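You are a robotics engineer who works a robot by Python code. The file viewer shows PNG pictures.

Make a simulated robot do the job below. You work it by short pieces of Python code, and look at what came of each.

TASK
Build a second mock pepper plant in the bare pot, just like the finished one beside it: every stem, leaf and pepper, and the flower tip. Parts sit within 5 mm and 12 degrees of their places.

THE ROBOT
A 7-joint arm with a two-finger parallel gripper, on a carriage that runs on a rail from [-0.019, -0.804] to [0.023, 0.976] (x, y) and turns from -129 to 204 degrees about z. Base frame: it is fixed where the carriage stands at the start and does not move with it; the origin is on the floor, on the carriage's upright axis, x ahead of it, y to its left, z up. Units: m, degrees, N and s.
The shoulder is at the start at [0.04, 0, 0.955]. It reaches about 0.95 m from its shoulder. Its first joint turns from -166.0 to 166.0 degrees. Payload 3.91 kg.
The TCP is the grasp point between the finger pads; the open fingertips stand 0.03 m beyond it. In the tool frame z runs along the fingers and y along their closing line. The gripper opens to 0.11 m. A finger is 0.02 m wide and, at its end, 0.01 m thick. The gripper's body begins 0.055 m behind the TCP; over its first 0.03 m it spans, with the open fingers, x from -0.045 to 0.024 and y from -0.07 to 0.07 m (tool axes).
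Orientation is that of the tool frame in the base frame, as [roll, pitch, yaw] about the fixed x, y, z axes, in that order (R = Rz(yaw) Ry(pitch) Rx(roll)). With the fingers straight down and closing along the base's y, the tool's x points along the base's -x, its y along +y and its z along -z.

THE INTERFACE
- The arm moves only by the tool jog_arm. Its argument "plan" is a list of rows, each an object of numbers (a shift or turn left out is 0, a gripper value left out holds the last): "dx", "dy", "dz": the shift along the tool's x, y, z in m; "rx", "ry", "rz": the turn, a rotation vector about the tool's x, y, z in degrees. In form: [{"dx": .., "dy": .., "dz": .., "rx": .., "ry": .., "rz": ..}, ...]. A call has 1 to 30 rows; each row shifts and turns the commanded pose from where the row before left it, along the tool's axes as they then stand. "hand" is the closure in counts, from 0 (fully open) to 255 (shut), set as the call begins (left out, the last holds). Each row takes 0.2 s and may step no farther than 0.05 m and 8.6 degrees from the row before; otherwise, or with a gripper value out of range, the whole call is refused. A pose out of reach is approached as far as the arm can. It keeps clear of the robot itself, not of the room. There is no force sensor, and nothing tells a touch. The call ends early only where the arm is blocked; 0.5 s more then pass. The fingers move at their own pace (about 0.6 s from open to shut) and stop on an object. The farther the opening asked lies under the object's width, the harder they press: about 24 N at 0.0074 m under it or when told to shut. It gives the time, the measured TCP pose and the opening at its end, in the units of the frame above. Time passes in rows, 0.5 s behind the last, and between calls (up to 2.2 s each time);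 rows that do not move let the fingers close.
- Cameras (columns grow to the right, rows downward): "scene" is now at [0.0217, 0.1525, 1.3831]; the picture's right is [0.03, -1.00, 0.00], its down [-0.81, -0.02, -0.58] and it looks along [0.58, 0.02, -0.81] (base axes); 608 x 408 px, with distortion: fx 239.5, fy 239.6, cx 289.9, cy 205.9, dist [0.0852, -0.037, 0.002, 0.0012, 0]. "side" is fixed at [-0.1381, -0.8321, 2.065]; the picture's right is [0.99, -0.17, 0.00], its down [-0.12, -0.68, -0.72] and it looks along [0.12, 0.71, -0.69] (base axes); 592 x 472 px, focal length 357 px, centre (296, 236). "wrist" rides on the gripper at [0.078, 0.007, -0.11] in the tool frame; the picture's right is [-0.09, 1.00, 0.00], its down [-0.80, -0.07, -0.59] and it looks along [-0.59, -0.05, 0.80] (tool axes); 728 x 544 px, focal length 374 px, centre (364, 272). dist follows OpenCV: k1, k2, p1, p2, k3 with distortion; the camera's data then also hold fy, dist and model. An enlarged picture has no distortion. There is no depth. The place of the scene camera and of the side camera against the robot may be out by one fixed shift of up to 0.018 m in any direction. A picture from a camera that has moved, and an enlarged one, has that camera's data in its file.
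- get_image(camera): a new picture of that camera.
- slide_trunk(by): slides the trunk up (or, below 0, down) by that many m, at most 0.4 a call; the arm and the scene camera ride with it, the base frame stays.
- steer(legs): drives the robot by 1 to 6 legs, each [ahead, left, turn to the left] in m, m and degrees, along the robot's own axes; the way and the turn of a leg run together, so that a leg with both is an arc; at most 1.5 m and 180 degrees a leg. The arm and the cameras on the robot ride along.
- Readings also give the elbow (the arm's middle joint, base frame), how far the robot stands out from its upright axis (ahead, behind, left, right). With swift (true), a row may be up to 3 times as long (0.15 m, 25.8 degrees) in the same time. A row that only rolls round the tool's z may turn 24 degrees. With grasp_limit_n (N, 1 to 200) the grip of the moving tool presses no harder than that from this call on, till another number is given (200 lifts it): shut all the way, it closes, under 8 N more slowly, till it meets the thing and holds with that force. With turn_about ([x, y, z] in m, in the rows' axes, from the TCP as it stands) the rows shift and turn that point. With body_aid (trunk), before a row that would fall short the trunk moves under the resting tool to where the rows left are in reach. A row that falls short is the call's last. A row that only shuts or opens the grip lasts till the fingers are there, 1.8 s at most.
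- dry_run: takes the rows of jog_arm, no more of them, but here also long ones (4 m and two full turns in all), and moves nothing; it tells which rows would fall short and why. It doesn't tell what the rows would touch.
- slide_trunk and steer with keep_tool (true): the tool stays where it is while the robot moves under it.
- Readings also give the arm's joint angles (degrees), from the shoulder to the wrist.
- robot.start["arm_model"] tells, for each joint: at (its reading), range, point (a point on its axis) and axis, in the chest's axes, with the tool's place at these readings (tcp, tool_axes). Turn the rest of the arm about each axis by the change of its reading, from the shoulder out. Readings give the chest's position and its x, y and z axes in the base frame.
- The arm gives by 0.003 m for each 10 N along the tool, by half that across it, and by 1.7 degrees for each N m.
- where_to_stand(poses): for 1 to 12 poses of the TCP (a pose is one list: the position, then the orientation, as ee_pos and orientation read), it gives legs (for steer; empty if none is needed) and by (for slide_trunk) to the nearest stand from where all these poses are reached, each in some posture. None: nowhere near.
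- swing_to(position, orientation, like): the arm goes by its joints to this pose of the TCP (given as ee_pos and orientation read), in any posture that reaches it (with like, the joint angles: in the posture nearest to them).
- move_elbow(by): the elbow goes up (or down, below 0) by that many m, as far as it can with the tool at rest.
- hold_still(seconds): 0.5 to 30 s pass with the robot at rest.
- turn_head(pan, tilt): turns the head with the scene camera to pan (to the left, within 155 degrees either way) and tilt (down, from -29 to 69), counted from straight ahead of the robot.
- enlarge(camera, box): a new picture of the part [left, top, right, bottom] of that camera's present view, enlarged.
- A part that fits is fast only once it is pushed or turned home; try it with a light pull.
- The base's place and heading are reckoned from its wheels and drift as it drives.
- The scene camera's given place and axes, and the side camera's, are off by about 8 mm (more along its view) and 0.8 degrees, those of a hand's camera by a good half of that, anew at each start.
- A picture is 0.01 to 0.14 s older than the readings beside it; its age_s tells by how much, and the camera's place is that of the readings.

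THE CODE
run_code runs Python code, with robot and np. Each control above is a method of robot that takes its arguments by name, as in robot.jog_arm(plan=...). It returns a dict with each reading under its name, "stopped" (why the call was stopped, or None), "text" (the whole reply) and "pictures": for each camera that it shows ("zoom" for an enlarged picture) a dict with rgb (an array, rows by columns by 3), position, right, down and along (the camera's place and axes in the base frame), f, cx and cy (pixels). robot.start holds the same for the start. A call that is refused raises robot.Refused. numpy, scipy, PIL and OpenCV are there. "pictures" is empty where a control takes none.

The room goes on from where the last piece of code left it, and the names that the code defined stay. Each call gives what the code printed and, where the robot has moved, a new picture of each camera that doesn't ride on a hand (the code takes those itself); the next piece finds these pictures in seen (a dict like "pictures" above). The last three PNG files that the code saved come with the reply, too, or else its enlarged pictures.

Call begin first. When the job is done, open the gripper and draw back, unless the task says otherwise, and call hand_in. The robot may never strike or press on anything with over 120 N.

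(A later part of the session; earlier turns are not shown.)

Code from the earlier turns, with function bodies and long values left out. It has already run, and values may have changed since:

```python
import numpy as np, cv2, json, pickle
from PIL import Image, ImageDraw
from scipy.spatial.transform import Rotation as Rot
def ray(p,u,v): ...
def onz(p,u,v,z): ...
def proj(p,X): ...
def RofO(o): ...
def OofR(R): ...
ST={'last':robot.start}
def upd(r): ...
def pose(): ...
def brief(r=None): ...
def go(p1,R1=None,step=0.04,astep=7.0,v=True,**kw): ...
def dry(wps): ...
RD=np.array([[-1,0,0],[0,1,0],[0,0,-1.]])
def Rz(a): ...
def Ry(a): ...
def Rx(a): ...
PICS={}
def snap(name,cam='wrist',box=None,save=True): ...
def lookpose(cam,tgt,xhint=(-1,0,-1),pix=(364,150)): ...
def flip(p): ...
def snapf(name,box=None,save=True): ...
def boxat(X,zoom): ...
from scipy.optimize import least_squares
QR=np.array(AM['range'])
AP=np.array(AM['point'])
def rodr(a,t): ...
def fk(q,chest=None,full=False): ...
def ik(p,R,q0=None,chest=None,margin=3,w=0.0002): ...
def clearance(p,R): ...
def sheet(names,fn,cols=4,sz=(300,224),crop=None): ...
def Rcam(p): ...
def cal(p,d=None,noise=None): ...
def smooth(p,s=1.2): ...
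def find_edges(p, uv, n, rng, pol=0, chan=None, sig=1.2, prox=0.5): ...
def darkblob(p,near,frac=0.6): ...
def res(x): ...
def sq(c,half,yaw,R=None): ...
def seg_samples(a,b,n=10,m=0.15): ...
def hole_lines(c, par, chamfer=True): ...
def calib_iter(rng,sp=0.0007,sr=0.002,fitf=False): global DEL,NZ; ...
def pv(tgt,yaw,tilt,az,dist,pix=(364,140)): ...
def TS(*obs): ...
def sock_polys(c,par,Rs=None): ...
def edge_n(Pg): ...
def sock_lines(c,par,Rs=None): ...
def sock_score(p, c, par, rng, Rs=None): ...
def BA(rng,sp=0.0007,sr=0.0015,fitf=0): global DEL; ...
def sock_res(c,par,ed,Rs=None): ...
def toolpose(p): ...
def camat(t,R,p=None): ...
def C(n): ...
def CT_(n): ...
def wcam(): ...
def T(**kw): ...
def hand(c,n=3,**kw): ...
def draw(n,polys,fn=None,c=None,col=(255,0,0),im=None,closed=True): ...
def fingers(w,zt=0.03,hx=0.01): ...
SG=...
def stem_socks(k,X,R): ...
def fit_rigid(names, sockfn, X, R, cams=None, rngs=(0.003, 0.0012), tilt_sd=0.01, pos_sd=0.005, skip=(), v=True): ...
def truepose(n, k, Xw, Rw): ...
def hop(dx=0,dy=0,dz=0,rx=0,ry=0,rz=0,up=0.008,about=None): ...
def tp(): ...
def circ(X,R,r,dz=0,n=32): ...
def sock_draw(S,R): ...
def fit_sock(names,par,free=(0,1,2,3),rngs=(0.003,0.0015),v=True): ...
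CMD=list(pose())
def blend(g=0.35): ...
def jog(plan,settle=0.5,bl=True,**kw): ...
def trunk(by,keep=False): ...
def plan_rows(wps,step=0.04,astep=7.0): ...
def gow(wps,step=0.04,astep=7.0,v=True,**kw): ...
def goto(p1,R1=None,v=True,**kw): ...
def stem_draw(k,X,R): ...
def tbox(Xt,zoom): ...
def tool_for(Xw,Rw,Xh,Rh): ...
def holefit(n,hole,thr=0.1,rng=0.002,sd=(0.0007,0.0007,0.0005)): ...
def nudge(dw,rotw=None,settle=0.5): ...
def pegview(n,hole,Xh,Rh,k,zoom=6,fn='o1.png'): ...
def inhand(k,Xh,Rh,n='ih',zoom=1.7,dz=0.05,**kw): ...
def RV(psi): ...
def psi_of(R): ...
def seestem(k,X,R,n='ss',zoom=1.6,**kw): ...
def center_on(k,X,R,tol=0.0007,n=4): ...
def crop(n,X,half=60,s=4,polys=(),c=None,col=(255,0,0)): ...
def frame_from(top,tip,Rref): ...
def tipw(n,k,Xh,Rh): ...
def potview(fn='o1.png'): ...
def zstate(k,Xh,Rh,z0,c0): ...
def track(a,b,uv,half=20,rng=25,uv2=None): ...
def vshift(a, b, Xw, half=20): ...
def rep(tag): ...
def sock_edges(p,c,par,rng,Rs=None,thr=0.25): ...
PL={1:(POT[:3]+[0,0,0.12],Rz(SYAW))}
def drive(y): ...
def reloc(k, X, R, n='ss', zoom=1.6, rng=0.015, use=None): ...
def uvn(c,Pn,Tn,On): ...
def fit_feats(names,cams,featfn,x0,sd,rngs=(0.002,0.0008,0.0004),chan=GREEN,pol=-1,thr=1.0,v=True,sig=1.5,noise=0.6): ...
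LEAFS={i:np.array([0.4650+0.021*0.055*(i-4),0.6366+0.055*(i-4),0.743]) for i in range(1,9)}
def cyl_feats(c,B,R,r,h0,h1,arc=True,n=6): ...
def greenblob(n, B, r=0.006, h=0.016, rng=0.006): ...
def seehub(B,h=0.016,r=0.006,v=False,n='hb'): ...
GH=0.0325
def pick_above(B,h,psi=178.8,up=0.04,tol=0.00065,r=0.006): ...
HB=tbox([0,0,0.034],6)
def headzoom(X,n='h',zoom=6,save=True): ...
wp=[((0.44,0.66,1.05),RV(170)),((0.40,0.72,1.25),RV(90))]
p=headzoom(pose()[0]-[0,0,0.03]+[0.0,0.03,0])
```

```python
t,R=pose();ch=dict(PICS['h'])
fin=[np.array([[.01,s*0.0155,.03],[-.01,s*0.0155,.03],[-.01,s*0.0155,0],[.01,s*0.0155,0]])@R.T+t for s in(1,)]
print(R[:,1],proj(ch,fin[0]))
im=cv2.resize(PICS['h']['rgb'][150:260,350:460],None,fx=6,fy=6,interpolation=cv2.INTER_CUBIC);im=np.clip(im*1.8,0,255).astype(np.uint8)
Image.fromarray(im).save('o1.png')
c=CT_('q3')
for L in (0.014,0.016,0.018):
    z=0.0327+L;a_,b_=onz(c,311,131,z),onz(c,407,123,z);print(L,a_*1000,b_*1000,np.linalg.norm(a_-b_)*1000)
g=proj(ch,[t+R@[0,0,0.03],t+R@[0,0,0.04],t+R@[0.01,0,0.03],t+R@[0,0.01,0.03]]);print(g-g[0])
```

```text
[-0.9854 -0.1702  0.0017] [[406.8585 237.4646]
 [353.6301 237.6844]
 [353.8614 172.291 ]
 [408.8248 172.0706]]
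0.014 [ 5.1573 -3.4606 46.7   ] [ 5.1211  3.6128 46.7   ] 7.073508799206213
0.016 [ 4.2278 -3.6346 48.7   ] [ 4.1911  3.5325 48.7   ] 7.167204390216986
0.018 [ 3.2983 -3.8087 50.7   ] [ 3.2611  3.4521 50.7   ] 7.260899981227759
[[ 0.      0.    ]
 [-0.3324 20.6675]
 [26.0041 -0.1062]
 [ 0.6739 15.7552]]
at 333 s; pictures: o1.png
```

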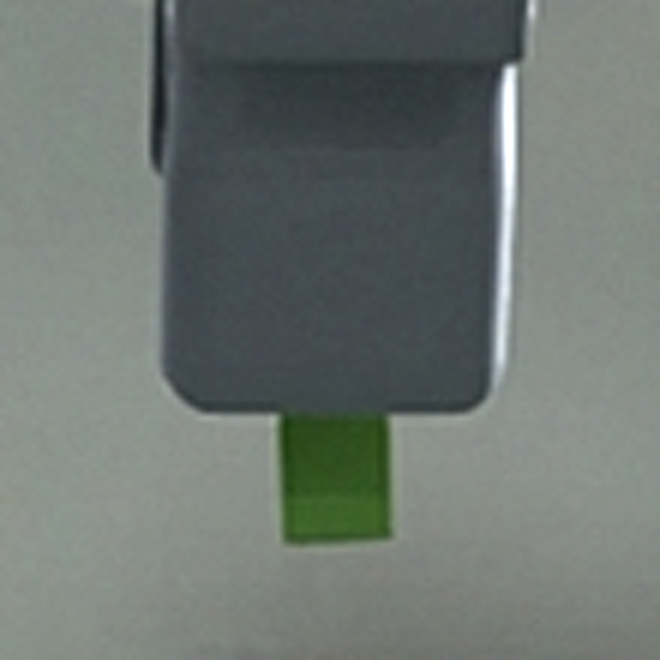

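```python
def chest_now(dz=0,dy=0): return (np.array(ST['last']['chest position'])+[0.0236*dy,dy,dz],np.array(ST['last']['chest axes']).T)
def lean(pts):
    s,e,w=pts[1],pts[3],pts[5];a=(w-s)/np.linalg.norm(w-s);up=np.array([0,0,1.])-a*a[2];up/=np.linalg.norm(up);rt=np.cross(a,up)
    return np.degrees(np.arctan2((e-s)@rt,(e-s)@up))
def ik2(p,R,phi,chest=None,sg=None):
    chest=chest or chest_now();w=p-0.205*R[:,2]-(chest[0]+chest[1]@AP[1]);az=np.degrees(np.arctan2(w[1],w[0]));out=[]
    q7=(az-psi_of(R)+phi+180)%360-180
    for q7_ in (q7,q7-360*np.sign(q7)):
        if abs(q7_)>230: continue
        q0=np.array([-az+phi*0.5,30,phi,105,-phi*0.6,55,np.clip(q7_,-165,165)])
        def f(q):
            a,b,pts,_=fk(q,chest,True);return np.r_[a-p,0.3*Rot.from_matrix(b@R.T).as_rotvec(),0.002*(lean(pts)-phi)]
        lo,hi=QR[:,0]+4,QR[:,1]-4;lo[1]=-30;lo[5]=8
        s=least_squares(f,np.clip(q0,lo+.01,hi-.01),bounds=(lo,hi),x_scale=30,max_nfev=60)
        if np.linalg.norm(s.fun)<3e-4 and (sg is None or s.x[6]*sg>0): out.append(s.x)
    return out
def armpts(q,chest=None,held=None):
    p,R,pts,_=fk(q,chest,True);S=[]
    for a,b,r in((pts[1],pts[3],0.062),(pts[3],pts[5],0.055),(pts[5],p-0.13*R[:,2],0.05)):
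        S+=[np.r_[a+(b-a)*t,r] for t in np.linspace(0,1,8)]
    loc=[[x,y,z,0.02] for x in(-0.028,0.012) for y in(-.055,-.02,.02,.055) for z in(-0.072,-0.11)]+[[0.085,y,-0.125,0.03] for y in(-.015,.025)]+[[0,y,z,0.014] for y in(-.016,.016) for z in(0.018,-0.01,-0.035)]
    if held=='leaf': loc+=[[-x,0,0.005,0.027] for x in(0.05,0.075,0.1)]+[[0,0,0.045,0.006]]
    if held=='pep': loc+=[[-0.037,0,z,0.022] for z in(0.045,0.065,0.085)]+[[0,0,0.045,0.006]]
    if held=='stem': loc+=[[0,0,z,0.012] for z in(0.04,0.07,0.095,0.115)]+[[0.05*np.cos(a),0.05*np.sin(a),0.035,0.018] for a in np.arange(8)*np.pi/4]
    loc=np.array(loc);return np.vstack([S,np.c_[loc[:,:3]@R.T+p,loc[:,3]]])
PTOP=[0.94]
def cylclear(S,cx,cy,r,ztop):
    dr=np.hypot(S[:,0]-cx,S[:,1]-cy)-r;dz=S[:,2]-ztop
    return (np.where((dr>0)&(dz>0),np.hypot(dr,dz),np.maximum(dr,dz))-S[:,3]).min()
def clear(q,chest=None,held=None):
    S=armpts(q,chest,held)
    return dict(plant=cylclear(S,0.464,0.3275,0.17,PTOP[0]),model=cylclear(S,0.717,-0.065,0.17,1.25),low=(S[:,2]-S[:,3]).min()-0.87,wall=0.95-(S[:,0]+S[:,3]).max())
def pathclear(q0,q1,held=None):
    cs=[clear(q0+(q1-q0)*t,None,held) for t in np.linspace(0,1,25)]
    return {k:round(min(c[k] for c in cs),3) for k in cs[0]}
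def swing(p,R,phis=(15,25,0,35,-15,-25,45,-35,-45),held=None,sg=None,q7max=158,run=True,minc=0.015):
    p=np.array(p,float);q0=np.array(ST['last']['joint angles'])
    for phi in phis:
        for q in ik2(p,R,phi,sg=sg):
            if abs(q[6])>q7max: continue
            pc=pathclear(q0,q,held)
            if min(pc.values())<minc: print('skip',phi,q.round(0),pc);continue
            print('swing phi',phi,q.round(0),pc)
            if not run: return q
            r=upd(robot.swing_to(position=[float(a) for a in p],orientation=[float(a) for a in OofR(R)],like=[float(a) for a in q]))
            if r['stopped']: raise RuntimeError(r['text'])
            upd(robot.hold_still(seconds=0.7));CMD[:]=[p.copy(),R.copy()];blend();brief();return q
    raise RuntimeError('no swing found')
PL[1]=(np.array([0.4638,0.3270,0.9155]),Rz(292.6))
def sockpose(k,j):
    X,R=PL[k];s=stem_socks(k,X,R)[j];return s[:3],R@Rz(s[3])
for j in range(1,5): print(j,sockpose(1,j)[0],OofR(sockpose(1,j)[1])[2]%360)
swing(sockpose(1,1)[0]+[0,0,0.14],RV(22.6),held='leaf')
```

```text
1 [0.51   0.3462 0.9035] 22.59999999999999
2 [0.4446 0.3732 0.8955] 112.6
3 [0.4176 0.3078 0.9035] 202.6
4 [0.483  0.2808 0.8955] 292.6
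swing phi 15 [ 54.  27.  32.  92. -15.  66. -41.] {'plant': np.float64(0.053), 'model': np.float64(0.214), 'low': np.float64(0.106), 'wall': np.float64(0.321)}
Traceback (most recent call last):
  File "code68", line 54, in <module>
    swing(sockpose(1,1)[0]+[0,0,0.14],RV(22.6),held='leaf')
    ~~~~~^^^^^^^^^^^^^^^^^^^^^^^^^^^^^^^^^^^^^^^^^^^^^^^^^^
  File "code68", line 46, in swing
    r=upd(robot.swing_to(position=[float(a) for a in p],orientation=[float(a) for a in OofR(R)],like=[float(a) for a in q]))
          ~~~~~~~~~~~~~~^^^^^^^^^^^^^^^^^^^^^^^^^^^^^^^^^^^^^^^^^^^^^^^^^^^^^^^^^^^^^^^^^^^^^^^^^^^^^^^^^^^^^^^^^^^^^^^^^^^
Refused: it found no way there; nothing moved
at 333 s; pictures: scene, side
```

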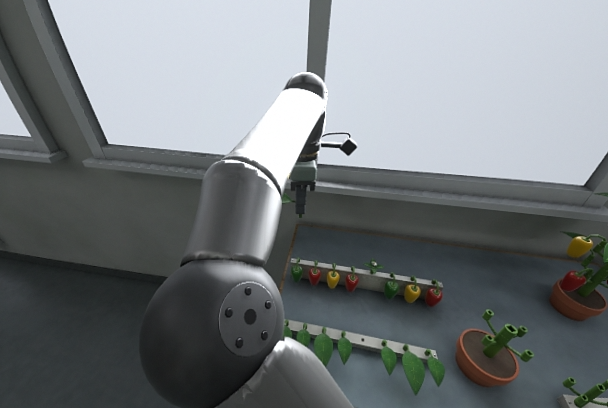

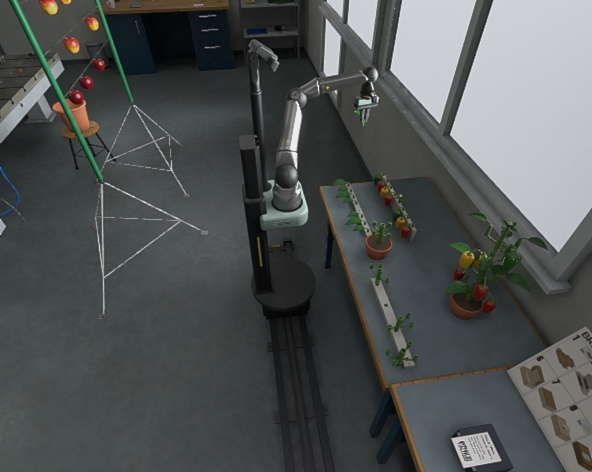

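```python
wp=[((0.55,0.55,1.10),RV(60))]
dry(wp);gow(wp,step=0.03)
swing(sockpose(1,1)[0]+[0,0,0.14],RV(22.6),held='leaf')
```

```text
every row is in reach
t 336.8 pos [0.5504, 0.5538, 1.1] ori [180.0, -0.1, -119.8] w 0.0106 q [133.8, -49.8, 88.7, 92.4, 49.6, 89.4, -107.1] base [0.0181, 0.6124, -0.6] chestz 1.0379 elb [0.2832, 0.7955, 1.2818]  
swing phi 15 [ 54.  27.  32.  92. -15.  66. -41.] {'plant': np.float64(0.053), 'model': np.float64(0.214), 'low': np.float64(0.106), 'wall': np.float64(0.318)}
t 342.0 pos [0.5103, 0.3468, 1.0426] ori [-180.0, 0.2, -157.1] w 0.0106 q [53.0, 26.5, 31.1, 92.0, -14.6, 65.5, -41.9] base [0.0181, 0.6124, -0.6] chestz 1.0382 elb [0.187, 0.4651, 1.3661]
at 342 s; pictures: scene, side
```

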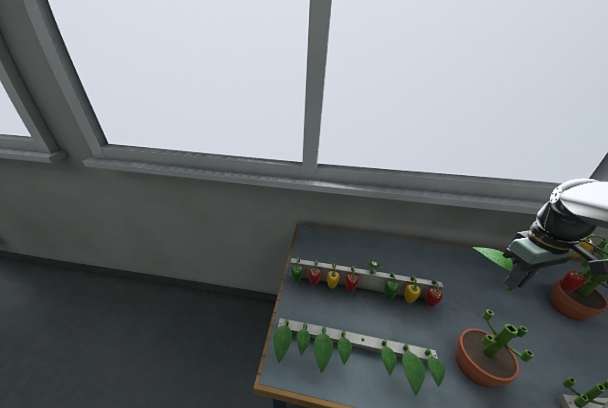

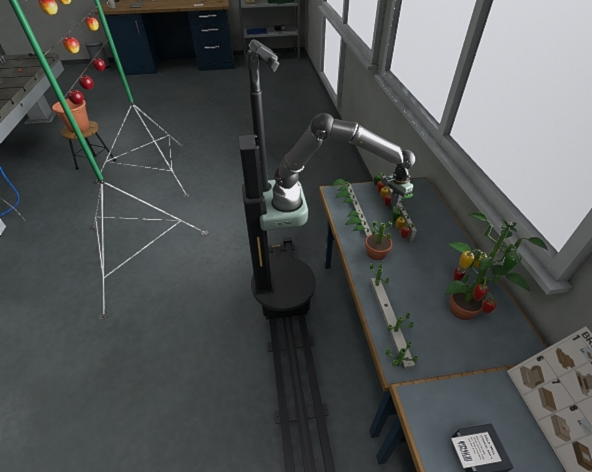

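```python
PEGL=0.0155;PEGH=0.0035
def part_R(tau,yaw=0): return RD@Ry(tau)@Rz(yaw)
def peg_feats(c,tip,Rp):
    Pn=[];Tn=[];On=[];ex,ey,ez=Rp.T;h=PEGH
    for s in np.linspace(-.7,.7,7): Pn.append(tip-h*ex+s*h*ey);Tn.append(ey);On.append(-ex)
    for z in np.linspace(0.0015,0.007,5):
        Pn.append(tip-h*ex-h*ey+z*ez);Tn.append(ez);On.append(-ey)
    for z in np.linspace(0.001,0.003,3):
        Pn.append(tip-h*ex+h*ey+z*ez+0.001*ex*0);Tn.append(ez);On.append(ey)
    return np.array(Pn),np.array(Tn),np.array(On)
def fit_peg(n,zb,tau=2.5,fn=None):
    c=CT_(n);z=zb+PEGL
    def ff(c,x):
        Rp=part_R(tau,x[2]*1000);tip=np.array([x[0],x[1],z]);Pn,Tn,On=peg_feats(c,tip,Rp)
        Pn[-3:]+=Rp[:,1]*0.00015
        return Pn,Tn,On
    x,E=fit_feats([n],[c],ff,[0.0008,0,0],[.002,.001,.003],rngs=(0.002,0.0008,0.0004))
    Rp=part_R(tau,x[2]*1000);tip=np.array([x[0],x[1],z]);B=tip+PEGL*Rp[:,2]
    if fn: draw(n,[sq(tip,PEGH,0,Rp),circ(B,Rp,0.006,0.001),circ(B,Rp,0.006,0.018)],fn,c)
    return tip,Rp
print(part_R(2.5))
TIP,RP=fit_peg('q4',0.0327,fn='o1.png')
def seesocks(k,X,R,use,n='sz',zoom=5,**kw):
    names=[]
    for j in use:
        s=stem_socks(k,X,R)[j];u,v=proj(wcam(),s[:3])[0]
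        if 15<u<713 and 12<v<325: snap(n+str(j),'wrist',boxat(s[:3],zoom),False);names.append(n+str(j))
    return names
def fit_stem_multi(k,X,R,use,tilt_sd=0.006,pos_sd=0.002,rngs=(0.003,0.001),v=True):
    names=seesocks(k,X,R,use);X0,R0=X.copy(),R.copy();x=np.zeros(6);cams={n:C(n) for n in names}
    def un(x): return X0+x[:3],Rot.from_rotvec(x[3:]).as_matrix()@R0
    for rng in rngs:
        X,R=un(x);E=[]
        for n in names:
            j=int(n[-1]);c=cams[n];s=stem_socks(k,X,R)[j]
            ed=sock_edges(PICS[n],c,s,max(3,int(rng*c['f']/((s[:3]-c['position'])@c['along']))),R)
            if len(ed)>=3:E.append((c,j,ed))
        if not E: raise RuntimeError('no socket found')
        def res(x):
            X,R=un(x);S=stem_socks(k,X,R)
            return np.r_[np.concatenate([sock_res(c,S[j],ed,R)/0.8 for c,j,ed in E]),x[:3]/pos_sd,x[3:5]/tilt_sd,x[5]/0.05]
        s=least_squares(res,x,x_scale=[.001]*3+[.01]*3,loss='soft_l1',f_scale=2);x=s.x
    X,R=un(x)
    if v: print(' fit',[j for c,j,ed in E],'X',(X*1000).round(1),'rpy',OofR(R).round(2),'res %.2f/%.1f'%(np.median(abs(s.fun[:-6]))*.8,abs(s.fun[:-6]).max()*.8))
    return X,R,[j for c,j,ed in E]
def hover_pose(k,j,H):
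    S,Rs=sockpose(k,j);Rs=Rz(OofR(Rs)[2])@Ry(0.5);Rt=Rs@RP.T
    return S+[0,0,H]-Rt@TIP,Rt
def measure(k,j,use,fn=None):
    X,R,got=fit_stem_multi(k,*PL[k],use);n='sz%d'%j
    s=stem_socks(k,X,R)[j];t,Rt=toolpose(PICS[n]);tip=t+Rt@TIP;Rs=R@Rz(s[3]);rel=OofR(Rs.T@Rt@RP)
    d=s[:3]-tip;print('  sock-tip',(d*1000).round(2),'peg rpy in socket',rel.round(2),'' if j in got else 'TARGET NOT SEEN')
    if fn:
        im=draw(n,sock_draw([s],R));draw(n,[sq(np.r_[tip[:2],s[2]],PEGH,0,Rt@RP),sq(tip,PEGH,0,Rt@RP)],fn,col=(0,255,255),im=im)
    return d,rel,(X,R),j in got
goto(*hover_pose(1,1,0.024),step=0.025)
measure(1,1,[0,1,2,3,4],'o2.png');snap('w');
```

```text
[[-0.999   0.     -0.0436]
 [ 0.      1.      0.    ]
 [ 0.0436  0.     -0.999 ]]
x [ 0.9618 -0.0489  0.196 ] n 15 res 0.13/0.8
t 343.7 pos [0.5093, 0.347, 0.9761] ori [-179.9, 2.0, -157.6] w 0.0106 q [52.7, 30.3, 29.4, 97.9, -15.7, 54.9, -40.7] base [0.0181, 0.6124, -0.6] chestz 1.0382 elb [0.2019, 0.4505, 1.3511]  
 fit [0, 1, 2, 4] X [464.2 326.6 915.6] rpy [ -0.11  -0.06 -67.21] res 0.35/15.4
  sock-tip [  0.04  -0.73 -23.84] peg rpy in socket [ 0.11  0.43 -0.12]
at 344 s; pictures: scene, side, o1.png, o2.png, w.png
```

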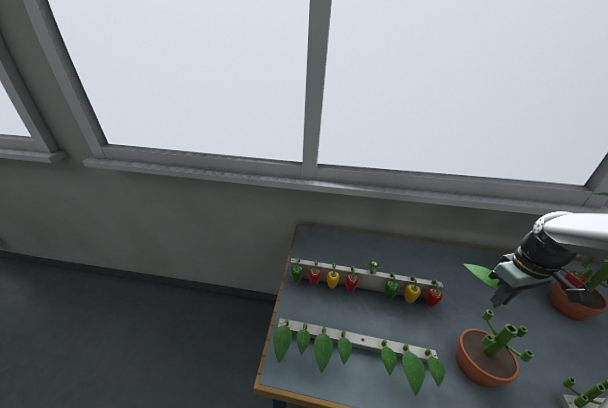

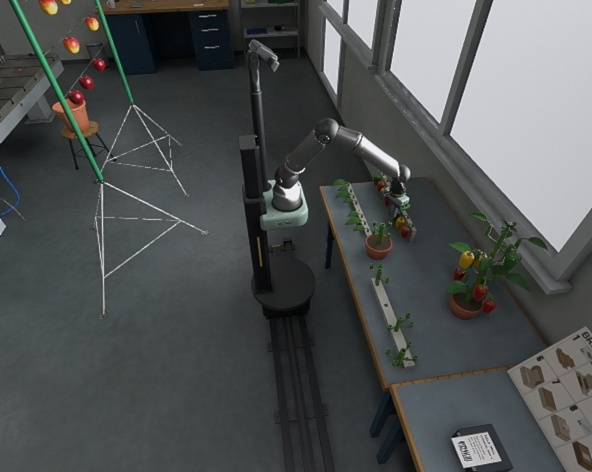

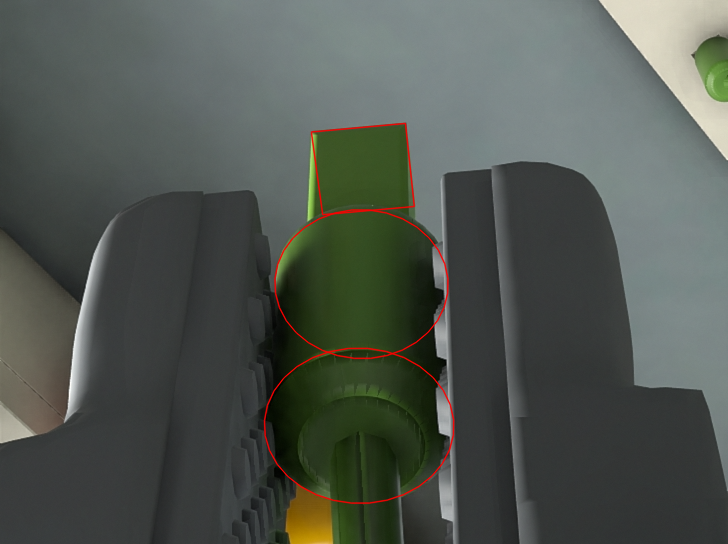

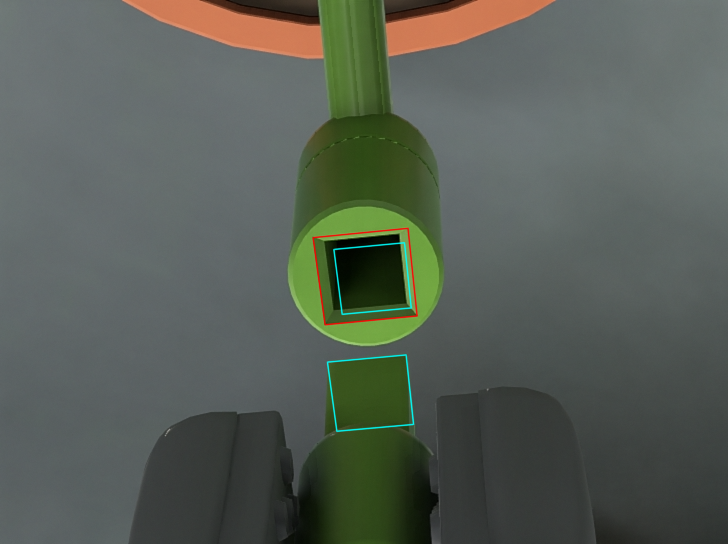

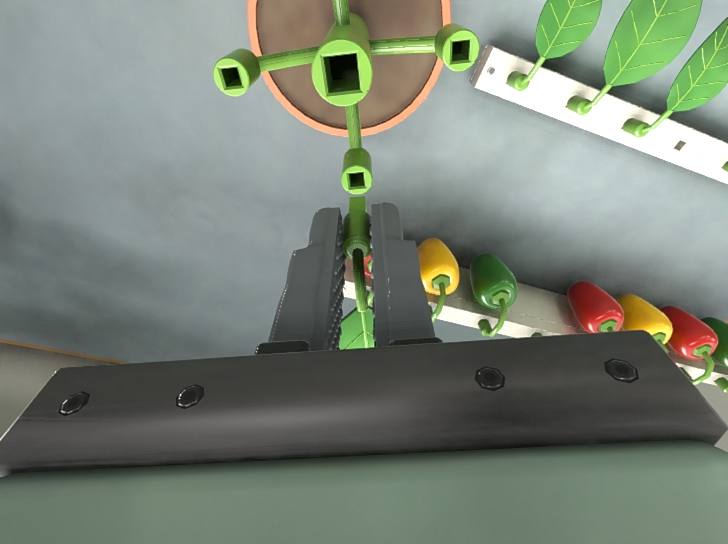

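```python
def align(k,j,use,tol=0.00052,n=8,fn='o1.png'):
    for i in range(n):
        d,rel,XR,ok=measure(k,j,use,fn)
        if not ok: raise RuntimeError('target not seen')
        dl=Rz(OofR(sockpose(k,j)[1])[2]).T@d
        if abs(rel[2])>0.9:
            nudge([d[0],d[1],0],[0,0,-rel[2]]);continue
        if max(abs(dl[:2]))<tol+0.00004*max(0,i-2): return d,XR
        nudge([d[0]*0.9,d[1]*0.9,0])
    raise RuntimeError('no alignment')
def ztool():
    p=snap('zz','wrist',boxat(pose()[0]+[0,0,-0.045],3.5),False);return toolpose(p)[0]
def insert(H,depth,steps=None,over=0.0012,lagmax=0.0022):
    z0=np.mean([ztool()[2],CMD[0][2]]);c0=CMD[0][2];ims=[]
    goals=steps or [-0.002,0.001,0.003,0.0055,0.009,0.0125,depth-0.001,depth+over]
    done=0;lags=[]
    for g in goals:
        trunk(-(H+g-done));done=H+g;t=ztool();lag=(t[2]-z0)+done;lags.append(lag);ims.append(PICS['zz']['rgb'][:,182:546])
        if len(lags)==1: l0=lag*0.5
        if lag-l0>lagmax and g<depth-0.0015:
            print('BLOCKED at',g,np.round(np.array(lags)*1000,1));sheet(ims,'o2.png',cols=len(ims),sz=(182,272));trunk(g+0.004);return False
    print('lags',np.round(np.array(lags)*1000,1));sheet(ims,'o2.png',cols=len(ims),sz=(182,272));return True
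d,XR=align(1,1,[0,1,2,4])
ok=insert(-d[2],PEGL)
upd(robot.turn_head(pan=-35,tilt=45));headzoom(sockpose(1,1)[0]);
```

```text
fit [0, 1, 2, 4] X [464.2 326.6 915.6] rpy [ -0.11  -0.06 -67.21] res 0.35/15.4
  sock-tip [  0.04  -0.73 -23.84] peg rpy in socket [ 0.11  0.43 -0.13] 
 fit [0, 1, 2, 4] X [463.9 326.9 916.3] rpy [ -0.09  -0.11 -67.27] res 0.30/15.5
  sock-tip [ -0.32   0.7  -22.88] peg rpy in socket [ 0.1   0.44 -0.13] 
 fit [0, 1, 2, 4] X [464.7 327.1 916.5] rpy [ -0.03  -0.08 -67.27] res 0.31/15.4
  sock-tip [ -0.12  -0.28 -23.85] peg rpy in socket [ 0.11  0.47 -0.12] 
lags [ 0.3  0.1 -0.7  0.4 -0.5  0.5 -0.7  0.4]
at 352 s; pictures: scene, side, o1.png, o2.png, h.png
```

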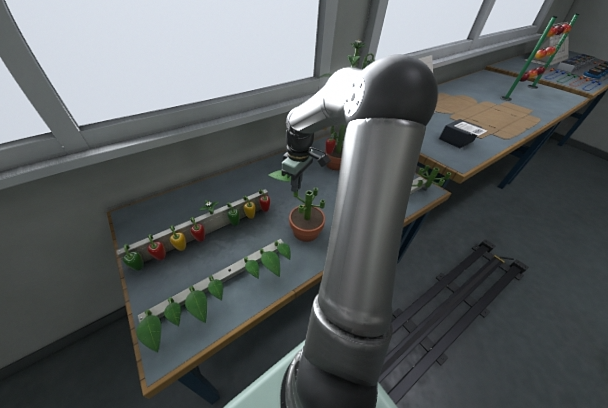

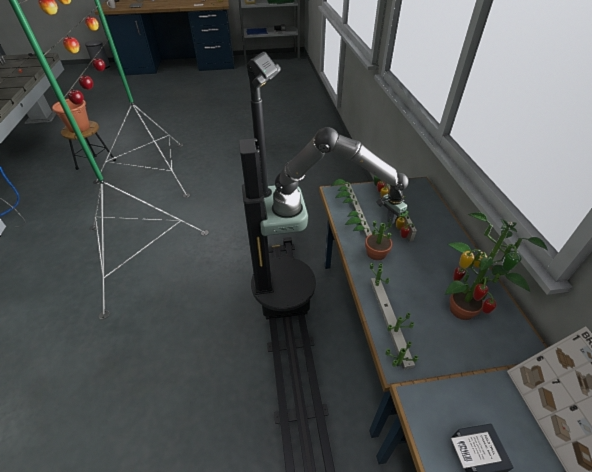

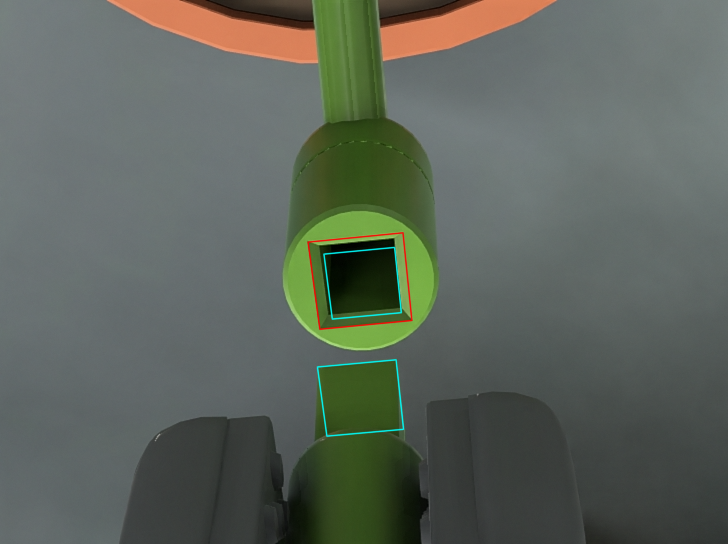

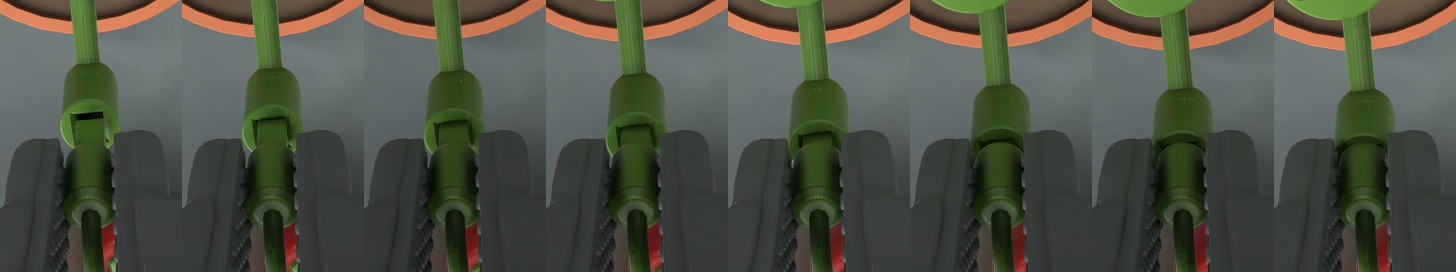

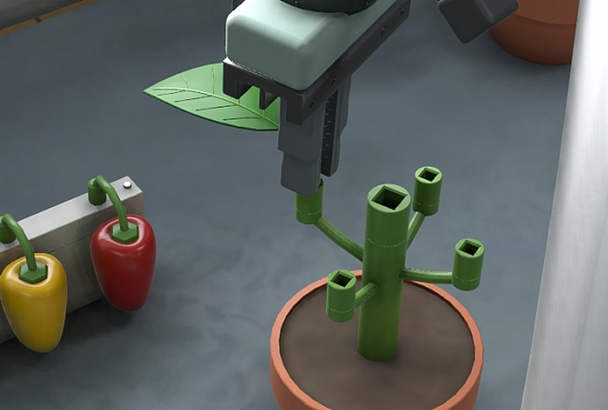

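```python
snap('r0','wrist',HB,False);trunk(-0.001);snap('r1','wrist',HB,False)
print('cup shift px',track('r0','r1',(300,90),35)[0],'hub',track('r0','r1',(360,380),35)[0])
trunk(0.001)
def release(up=0.05,cnt=210):
    hand(cnt,n=4,grasp_limit_n=200);snap('rl','wrist',HB,False);trunk(up)
release()
sheet(['r0','r1','rl'],'o1.png',cols=3,sz=(485,363))
headzoom(sockpose(1,1)[0]);
```

```text
cup shift px [-0.0209 -0.582 ] hub [-0.0383  0.0314]
at 356 s; pictures: scene, side, o1.png, h.png
```

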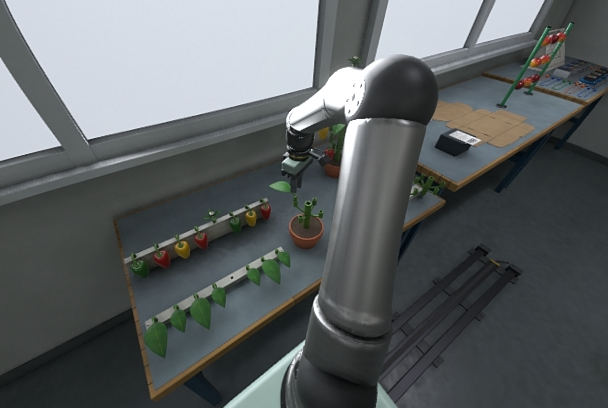

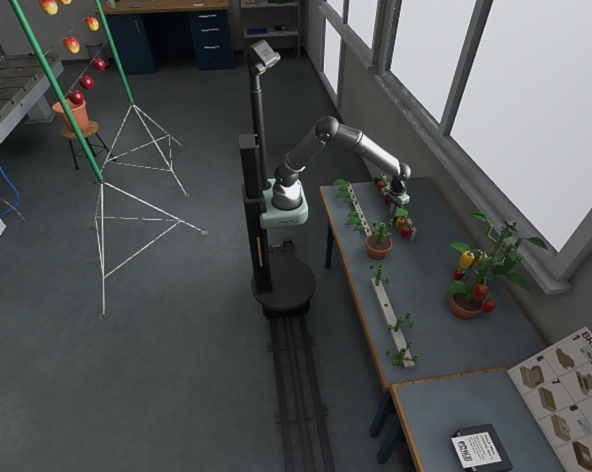

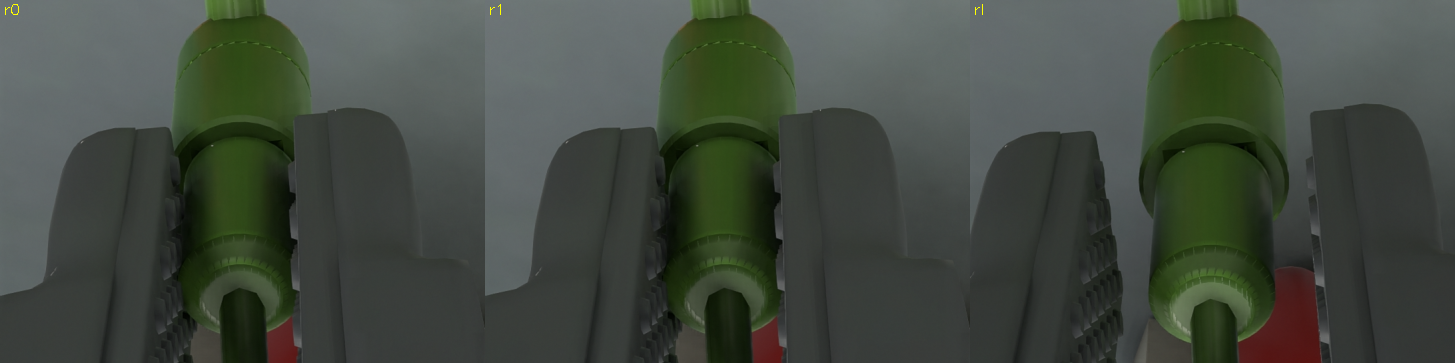

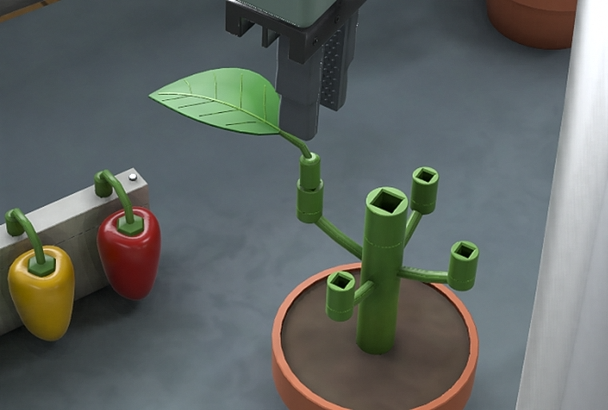

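```python
def swing(p,R,phis=(15,25,0,35,-15,-25,45,-35,-45),held=None,sg=None,q7max=158,minc=0.015,ign=()):
    p=np.array(p,float);q0=np.array(ST['last']['joint angles'])
    for phi in phis:
        for q in ik2(p,R,phi,sg=sg):
            if abs(q[6])>q7max: continue
            pc={k:float(v) for k,v in pathclear(q0,q,held).items() if k not in ign}
            if min(pc.values())<minc: print('skip',phi,q.round(0),pc);continue
            try: r=upd(robot.swing_to(position=[float(a) for a in p],orientation=[float(a) for a in OofR(R)],like=[float(a) for a in q]))
            except robot.Refused as e: print('refused',phi,q.round(0));continue
            print('swing phi',phi,q.round(0),pc)
            if r['stopped']: raise RuntimeError(r['text'])
            upd(robot.hold_still(seconds=0.7));CMD[:]=[p.copy(),R.copy()];blend();return q
    raise RuntimeError('no swing found')
def grip():
    hand(255,n=7,grasp_limit_n=8);return hand(255,n=3,grasp_limit_n=200)
def pick(B,h,tau=2.5,lift=0.045,psi=178.8):
    global TIP,RP
    if abs(ST['last']['gripper_width']-0.0205)>0.002: hand(209,n=4)
    d=pick_above(B,h,psi);zs=[toolpose(PICS['hb'])[0][2],CMD[0][2]];dz=B[2]+GH-np.mean(zs)
    trunk(dz);x,sc=seehub(B,h);t,Rt=toolpose(PICS['hb']);zb=np.mean([t[2],zs[0]+dz,zs[1]+dz])-B[2]
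    print('at grip',(Rt.T@(x-t)*1000).round(2),'zb %.1f'%(zb*1000))
    if np.hypot(*(Rt.T@(x-t))[:2])>0.002: raise RuntimeError('off centre')
    w=grip();print('width',w)
    trunk(0.02);trunk(lift-0.02)
    snap('pg','wrist',HB,False);TIP,RP=fit_peg('pg',zb,tau,'o0.png')
    return x
go(CMD[0]+[0,0,0.04],v=False)
swing(LEAFS[2]+[0.0,0.03,0.27],RV(178.8),phis=(-20,-30,-40),sg=1,q7max=160);brief()
```

```text
skip -20 [-46.  21. -63. 118.  23.  54. 151.] {'plant': 0.002, 'model': 0.216, 'low': 0.072, 'wall': 0.355}
skip -30 [-53.  29. -75. 118.  33.  59. 142.] {'plant': -0.022, 'model': 0.216, 'low': 0.048, 'wall': 0.355}
skip -40 [-56.  37. -83. 118.  42.  64. 134.] {'plant': -0.044, 'model': 0.216, 'low': 0.024, 'wall': 0.357}
Traceback (most recent call last):
  File "code73", line 29, in <module>
    swing(LEAFS[2]+[0.0,0.03,0.27],RV(178.8),phis=(-20,-30,-40),sg=1,q7max=160);brief()
    ~~~~~^^^^^^^^^^^^^^^^^^^^^^^^^^^^^^^^^^^^^^^^^^^^^^^^^^^^^^^^^^^^^^^^^^^^^^
  File "code73", line 14, in swing
    raise RuntimeError('no swing found')
RuntimeError: no swing found
at 357 s; pictures: scene, side
```

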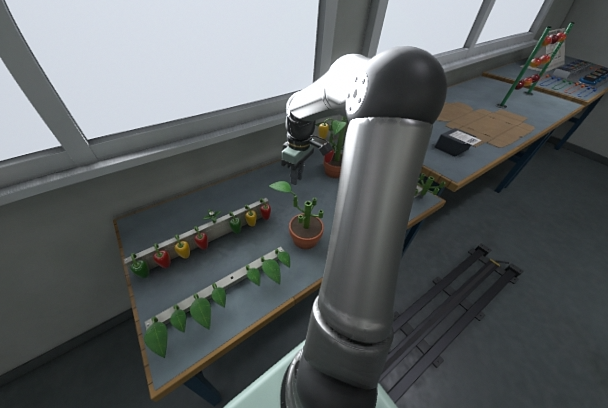

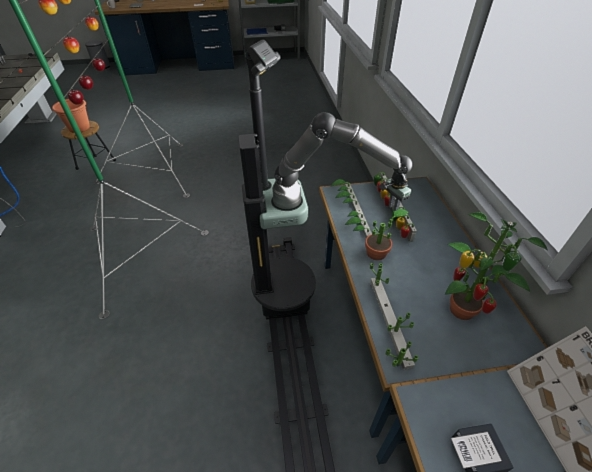

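```python
def armaz(p):
    ch=chest_now();w=np.array(p)-(ch[0]+ch[1]@AP[1]);return np.degrees(np.arctan2(w[1],w[0]))
def curlean(): return lean(fk(ST['last']['joint angles'],None,True)[2])
def travel(p,psi,zs,sg=None,via=(),astep=7.0):
    p=np.array(p,float);p0,R0=CMD[0].copy(),CMD[1].copy();ps0=psi_of(R0)
    q7=ST['last']['joint angles'][6]-curlean();base=(psi-ps0+180)%360-180
    opts=[(q7+armaz(p)-armaz(p0)-dp,dp) for dp in(base,base-360,base+360)]
    opts=sorted([o for o in opts if sg is None or o[0]*sg>0],key=lambda o:abs(o[0]));q7n,dp=opts[0]
    pts=[np.r_[p0[:2],zs]]+[np.r_[v[:2],zs] for v in via]+[np.r_[p[:2],zs]]
    L=np.r_[0,np.cumsum([np.linalg.norm(b-a) for a,b in zip(pts,pts[1:])])]+np.arange(len(pts))*1e-6
    wp=[(pts[0],R0)] if abs(p0[2]-zs)>0.003 else []
    for i in range(len(pts)-1):
        n=int(np.ceil(abs(dp)*(L[i+1]-L[i])/L[-1]/50+1e-9))
        for s in np.arange(1,n+1)/n: wp.append((pts[i]+(pts[i+1]-pts[i])*s,RV(ps0+dp*(L[i]+(L[i+1]-L[i])*s)/L[-1])))
    txt=robot.dry_run(plan=plan_rows(wp+[(p,RV(psi))],0.5,60))['text']
    if not txt.startswith('every'): raise RuntimeError('dry: dpsi %.0f q7 %.0f '%(dp,q7n)+txt)
    gow(wp,step=0.035,astep=astep,v=False)
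    print('travel dpsi %.0f q'%dp,ST['last']['joint angles'],'lean %.0f'%curlean(),'elb',ST['last']['elbow'])
def armclear_at(p,R,held=None):
    q,e=ik(np.array(p),R);S=armpts(q,None,held)
    return 'arm %.3f hand %.3f'%(cylclear(S[:24],0.464,0.3275,0.17,PTOP[0]),cylclear(S[24:],0.464,0.3275,0.17,PTOP[0])),round(e,4)
travel(LEAFS[2]+[0,0,0.08],178.8,1.03,sg=1)
print(armclear_at(LEAFS[2]+[0,0,GH],RV(178.8)))
```

```text
travel dpsi -204 q [12.5, 10.0, 0.9, 115.4, -0.3, 54.7, 169.4] lean 0 elb [0.1536, 0.5928, 1.415]
('arm -0.021 hand -0.046', np.float64(0.0))
at 365 s; pictures: scene, side
```

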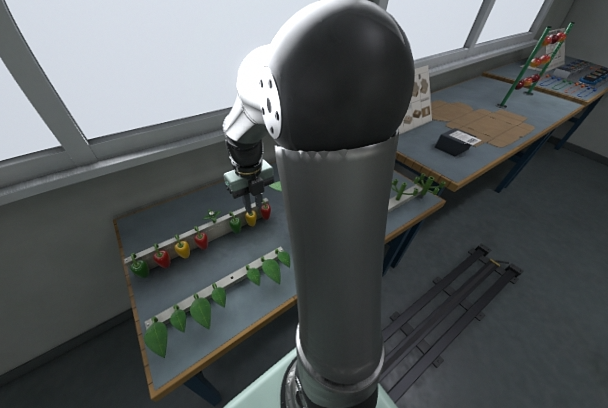

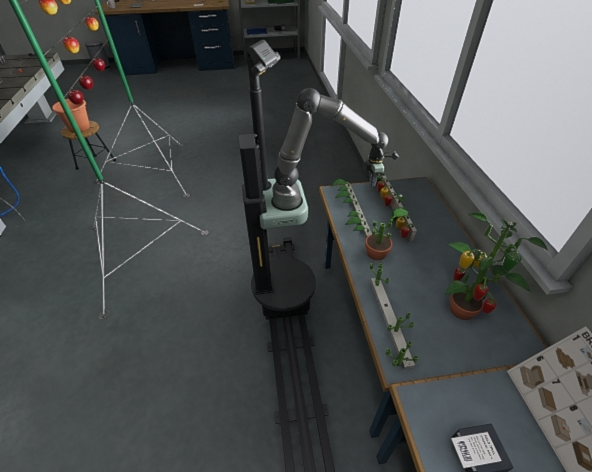

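```python
PLACED={(1,1):'L'}
def plant_spheres():
    S=[[0.464,0.3275,0.76,0.065]]
    for k,(X,R) in PL.items():
        S+=[np.r_[X-[0,0,z],0.012] for z in(0.01,0.03,0.05,0.07,0.09)]
        for j in range(1,len(SG[k]['cups'])+1):
            s,Rs=sockpose(k,j);ex,ey=Rs[:,0],Rs[:,1];S+=[np.r_[s-[0,0,0.008],0.01],np.r_[s-[0,0,0.022],0.01]]
            ty=PLACED.get((k,j))
            if ty: S+=[np.r_[s+[0,0,0.012],0.009],np.r_[s+ex*0.014+[0,0,0.026],0.008]]
            if ty in('L','l'):
                Ln,W=(0.113,0.026) if ty=='L' else (0.084,0.02)
                for f,w in((0.3,0.4),(0.42,0.85),(0.55,1),(0.7,0.8),(0.85,0.45),(0.96,0)):
                    for sg in(-1,0,1): S.append(np.r_[s+ex*Ln*f+ey*sg*max(W*w-0.007,0)+[0,0,0.034-0.012*f**3],0.008])
            if ty=='P': S+=[np.r_[s+ex*0.037+[0,0,z],r] for z,r in((-0.016,0.022),(-0.035,0.02),(-0.055,0.015),(0.012,0.008))]
    return np.array(S)
def armclear_at(p,R,held=None,q=None):
    e=0
    if q is None: q,e=ik(np.array(p),R,margin=0.5)
    S=armpts(q,None,held);Pl=plant_spheres();D=np.linalg.norm(S[:,None,:3]-Pl[None,:,:3],axis=2)-S[:,None,3]-Pl[None,:,3]
    return dict(arm=round(float(D[:24].min()),3),hand=round(float(D[24:44].min()),3),rest=round(float(D[44:].min()),3) if len(S)>44 else None,ik=round(float(e),4))
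def descent_clear(p,R,held=None,top=0.25):
    o=[armclear_at(np.array(p)+[0,0,z],R,held) for z in np.linspace(0,top,6)]
    return {k:min(c[k] for c in o) for k in('arm','hand')}
print(descent_clear(LEAFS[2]+[0,0,GH],RV(178.8)))
pick(LEAFS[2],0.02);brief()
```

```text
{'arm': 0.096, 'hand': 0.07}
hub [462.  521.3 743. ] off [ -0.82  -5.81 -73.5 ] sc 36
hub [462.2 520.4 743. ] off [ -0.16  -0.07 -72.96] sc 35
at grip [ 0.26  0.29 32.79] zb 32.6
width 0.0107
x [0.7377 0.0707 0.8772] n 15 res 0.52/2.1
t 374.2 pos [0.4621, 0.5205, 0.8208] ori [-179.9, -0.1, -1.3] w 0.0107 q [1.8, 35.2, -12.8, 123.2, 18.9, 23.3, 151.2] base [0.0181, 0.6124, -0.6] chestz 1.0525 elb [0.3024, 0.598, 1.3411]
at 374 s; pictures: scene, side, o0.png
```

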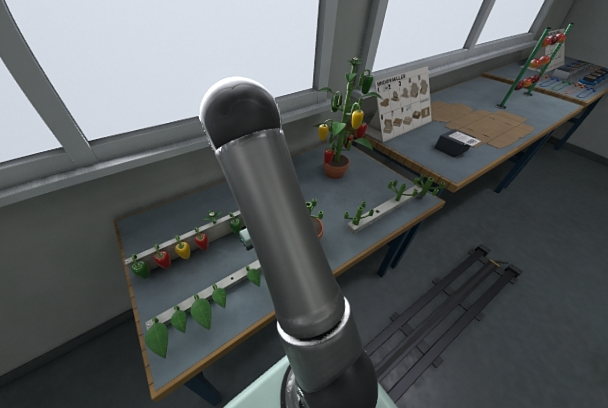

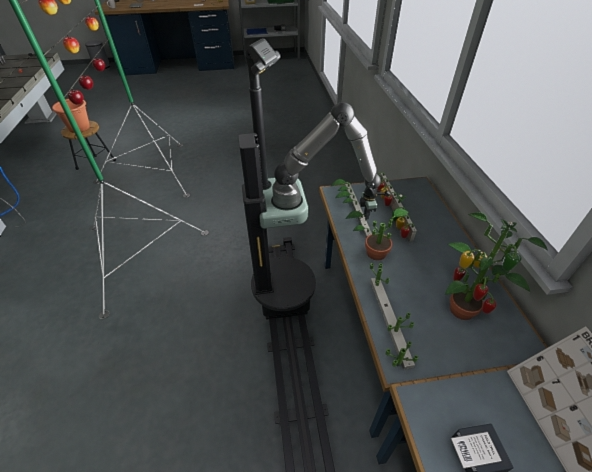

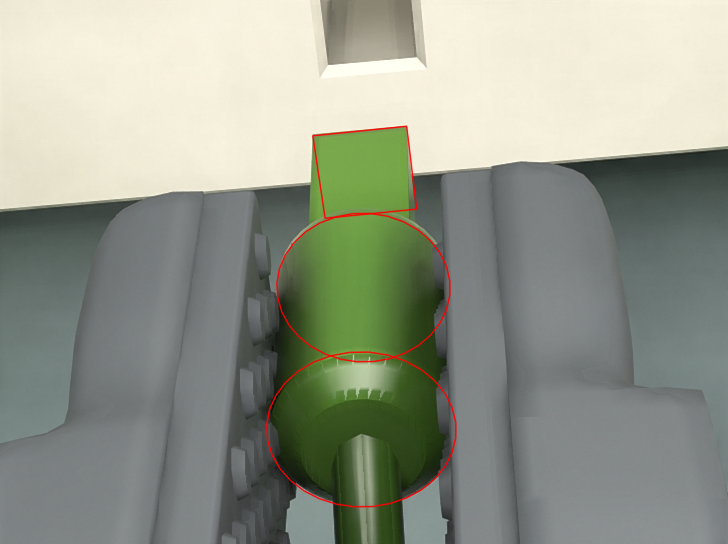

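```python
LEAFS={i:np.array([0.4642+0.021*0.058*(i-4),0.6366+0.058*(i-4),0.743]) for i in range(1,9)}
def free_socks(k): return [0]+[j for j in range(1,len(SG[k]['cups'])+1) if (k,j) not in PLACED]
def seat_check():
    snap('r0','wrist',HB,False);trunk(-0.001);snap('r1','wrist',HB,False)
    d,q=track('r0','r1',(300,90),35);print('extra 1 mm: cup shift px',d.round(1),'(free would be +5.5) hub',track('r0','r1',(360,380),35)[0].round(1))
    trunk(0.001);return d[1]
def place(k,j,ty,zs,sg=None,via=(),go_in=True):
    S,Rs=sockpose(k,j);psi=OofR(Rs)[2];p,R=hover_pose(k,j,0.024)
    travel(p,psi,zs,sg,via)
    c=descent_clear(p-[0,0,0.04],R,top=0.1);print(c)
    goto(p,R,step=0.025,v=False)
    d,XR=align(k,j,free_socks(k))
    if go_in: finish(k,j,ty,d)
    return d
def finish(k,j,ty,d):
    if not insert(-d[2],PEGL): raise RuntimeError('blocked')
    if seat_check()>2.5:
        trunk(-0.0012)
        if seat_check()>2.5: raise RuntimeError('not home')
    release();PLACED[k,j]=ty
    a=cv2.resize(PICS['rl']['rgb'][:,182:546],(182,272),interpolation=cv2.INTER_AREA)
    b=cv2.resize(np.array(Image.open('o1.png'))[:,182:546],(182,272),interpolation=cv2.INTER_AREA)
    Image.fromarray(np.hstack([b,np.array(Image.open('o2.png'))[:,182:182*6],a])).save('o2.png')
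    import os;os.remove('o1.png')
place(1,3,'L',1.03);brief()
```

```text
travel dpsi 24 q [18.4, 19.8, -26.2, 105.2, 10.4, 57.4, 108.4] lean -9 elb [0.1968, 0.5487, 1.3996]
{'arm': 0.104, 'hand': 0.003}
 fit [0, 2, 3, 4] X [464.9 326.7 916.4] rpy [ -0.38   0.01 -67.2 ] res 0.35/10.8
  sock-tip [  0.44   0.06 -22.22] peg rpy in socket [ 0.13  0.81 -0.1 ] 
lags [-0.1 -0.2 -0.7  0.2  0.2 -0.1 -0.3  1.7]
extra 1 mm: cup shift px [0.1 0.8] (free would be +5.5) hub [0. 0.]
t 390.2 pos [0.4171, 0.3086, 0.9849] ori [-179.8, 1.8, 21.9] w 0.0197 q [18.7, 25.0, -25.3, 108.0, 11.5, 50.7, 108.4] base [0.0181, 0.6124, -0.6] chestz 1.0632 elb [0.2294, 0.5375, 1.3961]
at 390 s; pictures: scene, side, o2.png
```

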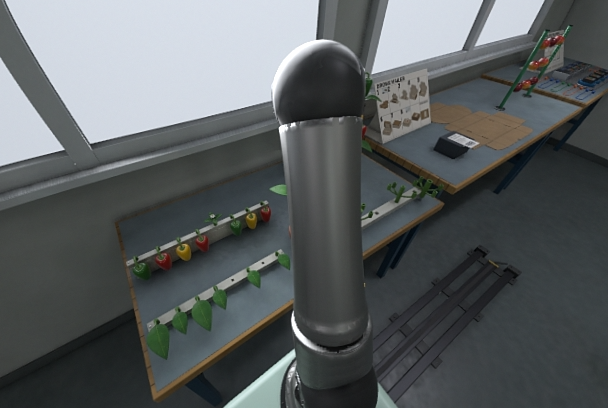

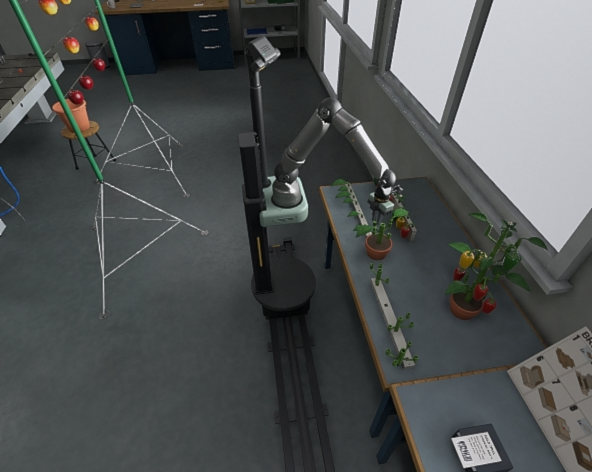

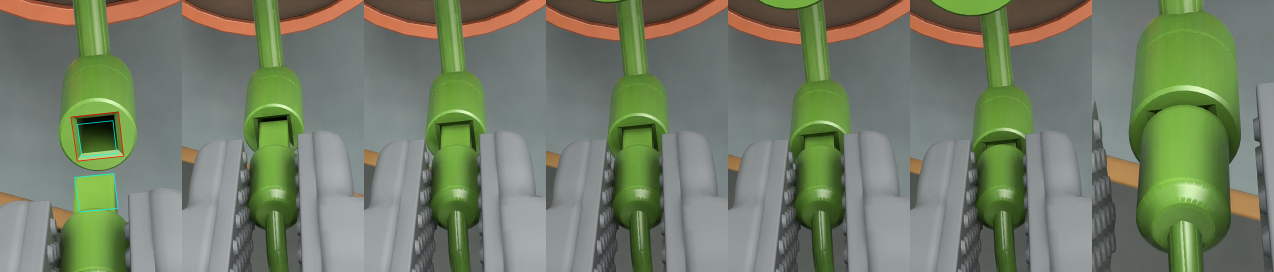

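```python
print(descent_clear(LEAFS[1]+[0,0,GH],RV(178.8)))
travel(LEAFS[1]+[0,0,0.08],178.8,1.02,sg=1)
goto(LEAFS[1]+[0,0,0.17],RV(178.8),step=0.03)
snap('w')
```

```text
{'arm': 0.033, 'hand': 0.007}
travel dpsi -23 q [-3.7, 15.8, -27.5, 114.5, 9.2, 51.9, 152.4] lean -8 elb [0.1913, 0.6046, 1.42]
t 395.4 pos [0.4595, 0.4632, 0.9118] ori [-179.9, -0.1, -1.6] w 0.0197 q [0.4, 27.1, -23.4, 119.9, 17.8, 36.4, 145.0] base [0.0181, 0.6124, -0.6] chestz 1.0632 elb [0.2553, 0.5941, 1.3853]
at 395 s; pictures: scene, side, w.png
```

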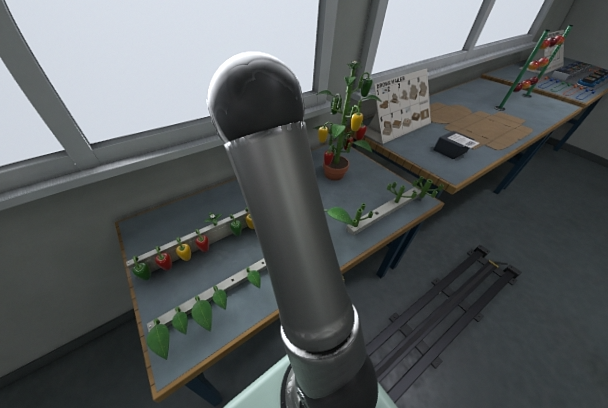

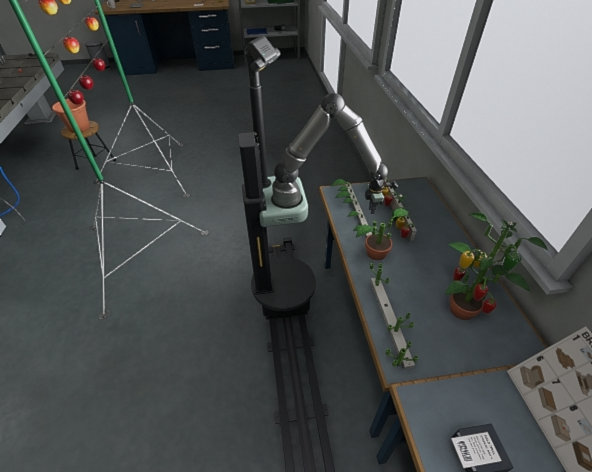

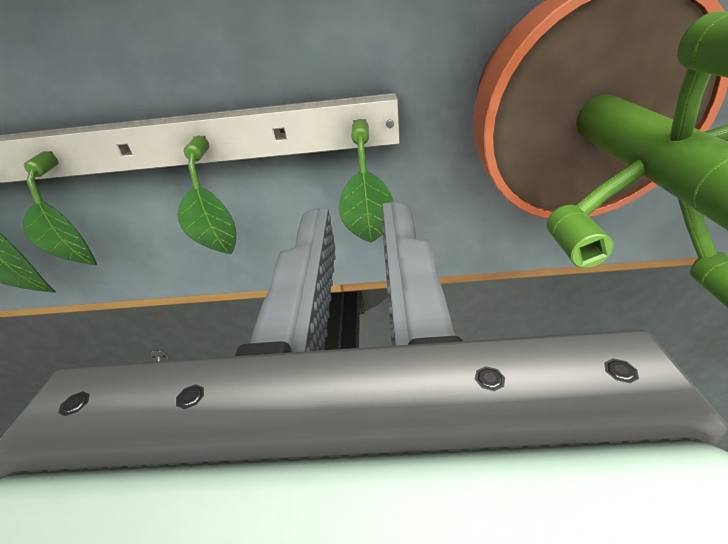

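```python
c=CT_('w')
def onx(c,u,v,x):
    o,d=ray(c,u,v);return o+d*(x-o[0])/d[0]
for uv in ((57,370),(651,331)): print(onz(c,*uv,-0.055),onx(c,*uv,0.024))
print(onx(c,727,430,0.024),onx(c,0,440,0.024))
t,R=toolpose(PICS['w']);cup=onz(C('w'),594,247,0.8955);print(cup,R.T@(cup-t))
```

```text
[ 0.0202 -0.0583 -0.055 ] [ 0.024  -0.0536 -0.0584]
[ 0.0203  0.0581 -0.055 ] [ 0.024   0.0549 -0.0583]
[ 0.024   0.0538 -0.0766] [ 0.024  -0.0536 -0.0722]
[0.4471 0.373  0.8955] [-0.0104  0.0904  0.0168]
at 395 s; pictures: none, as the robot has not moved
```

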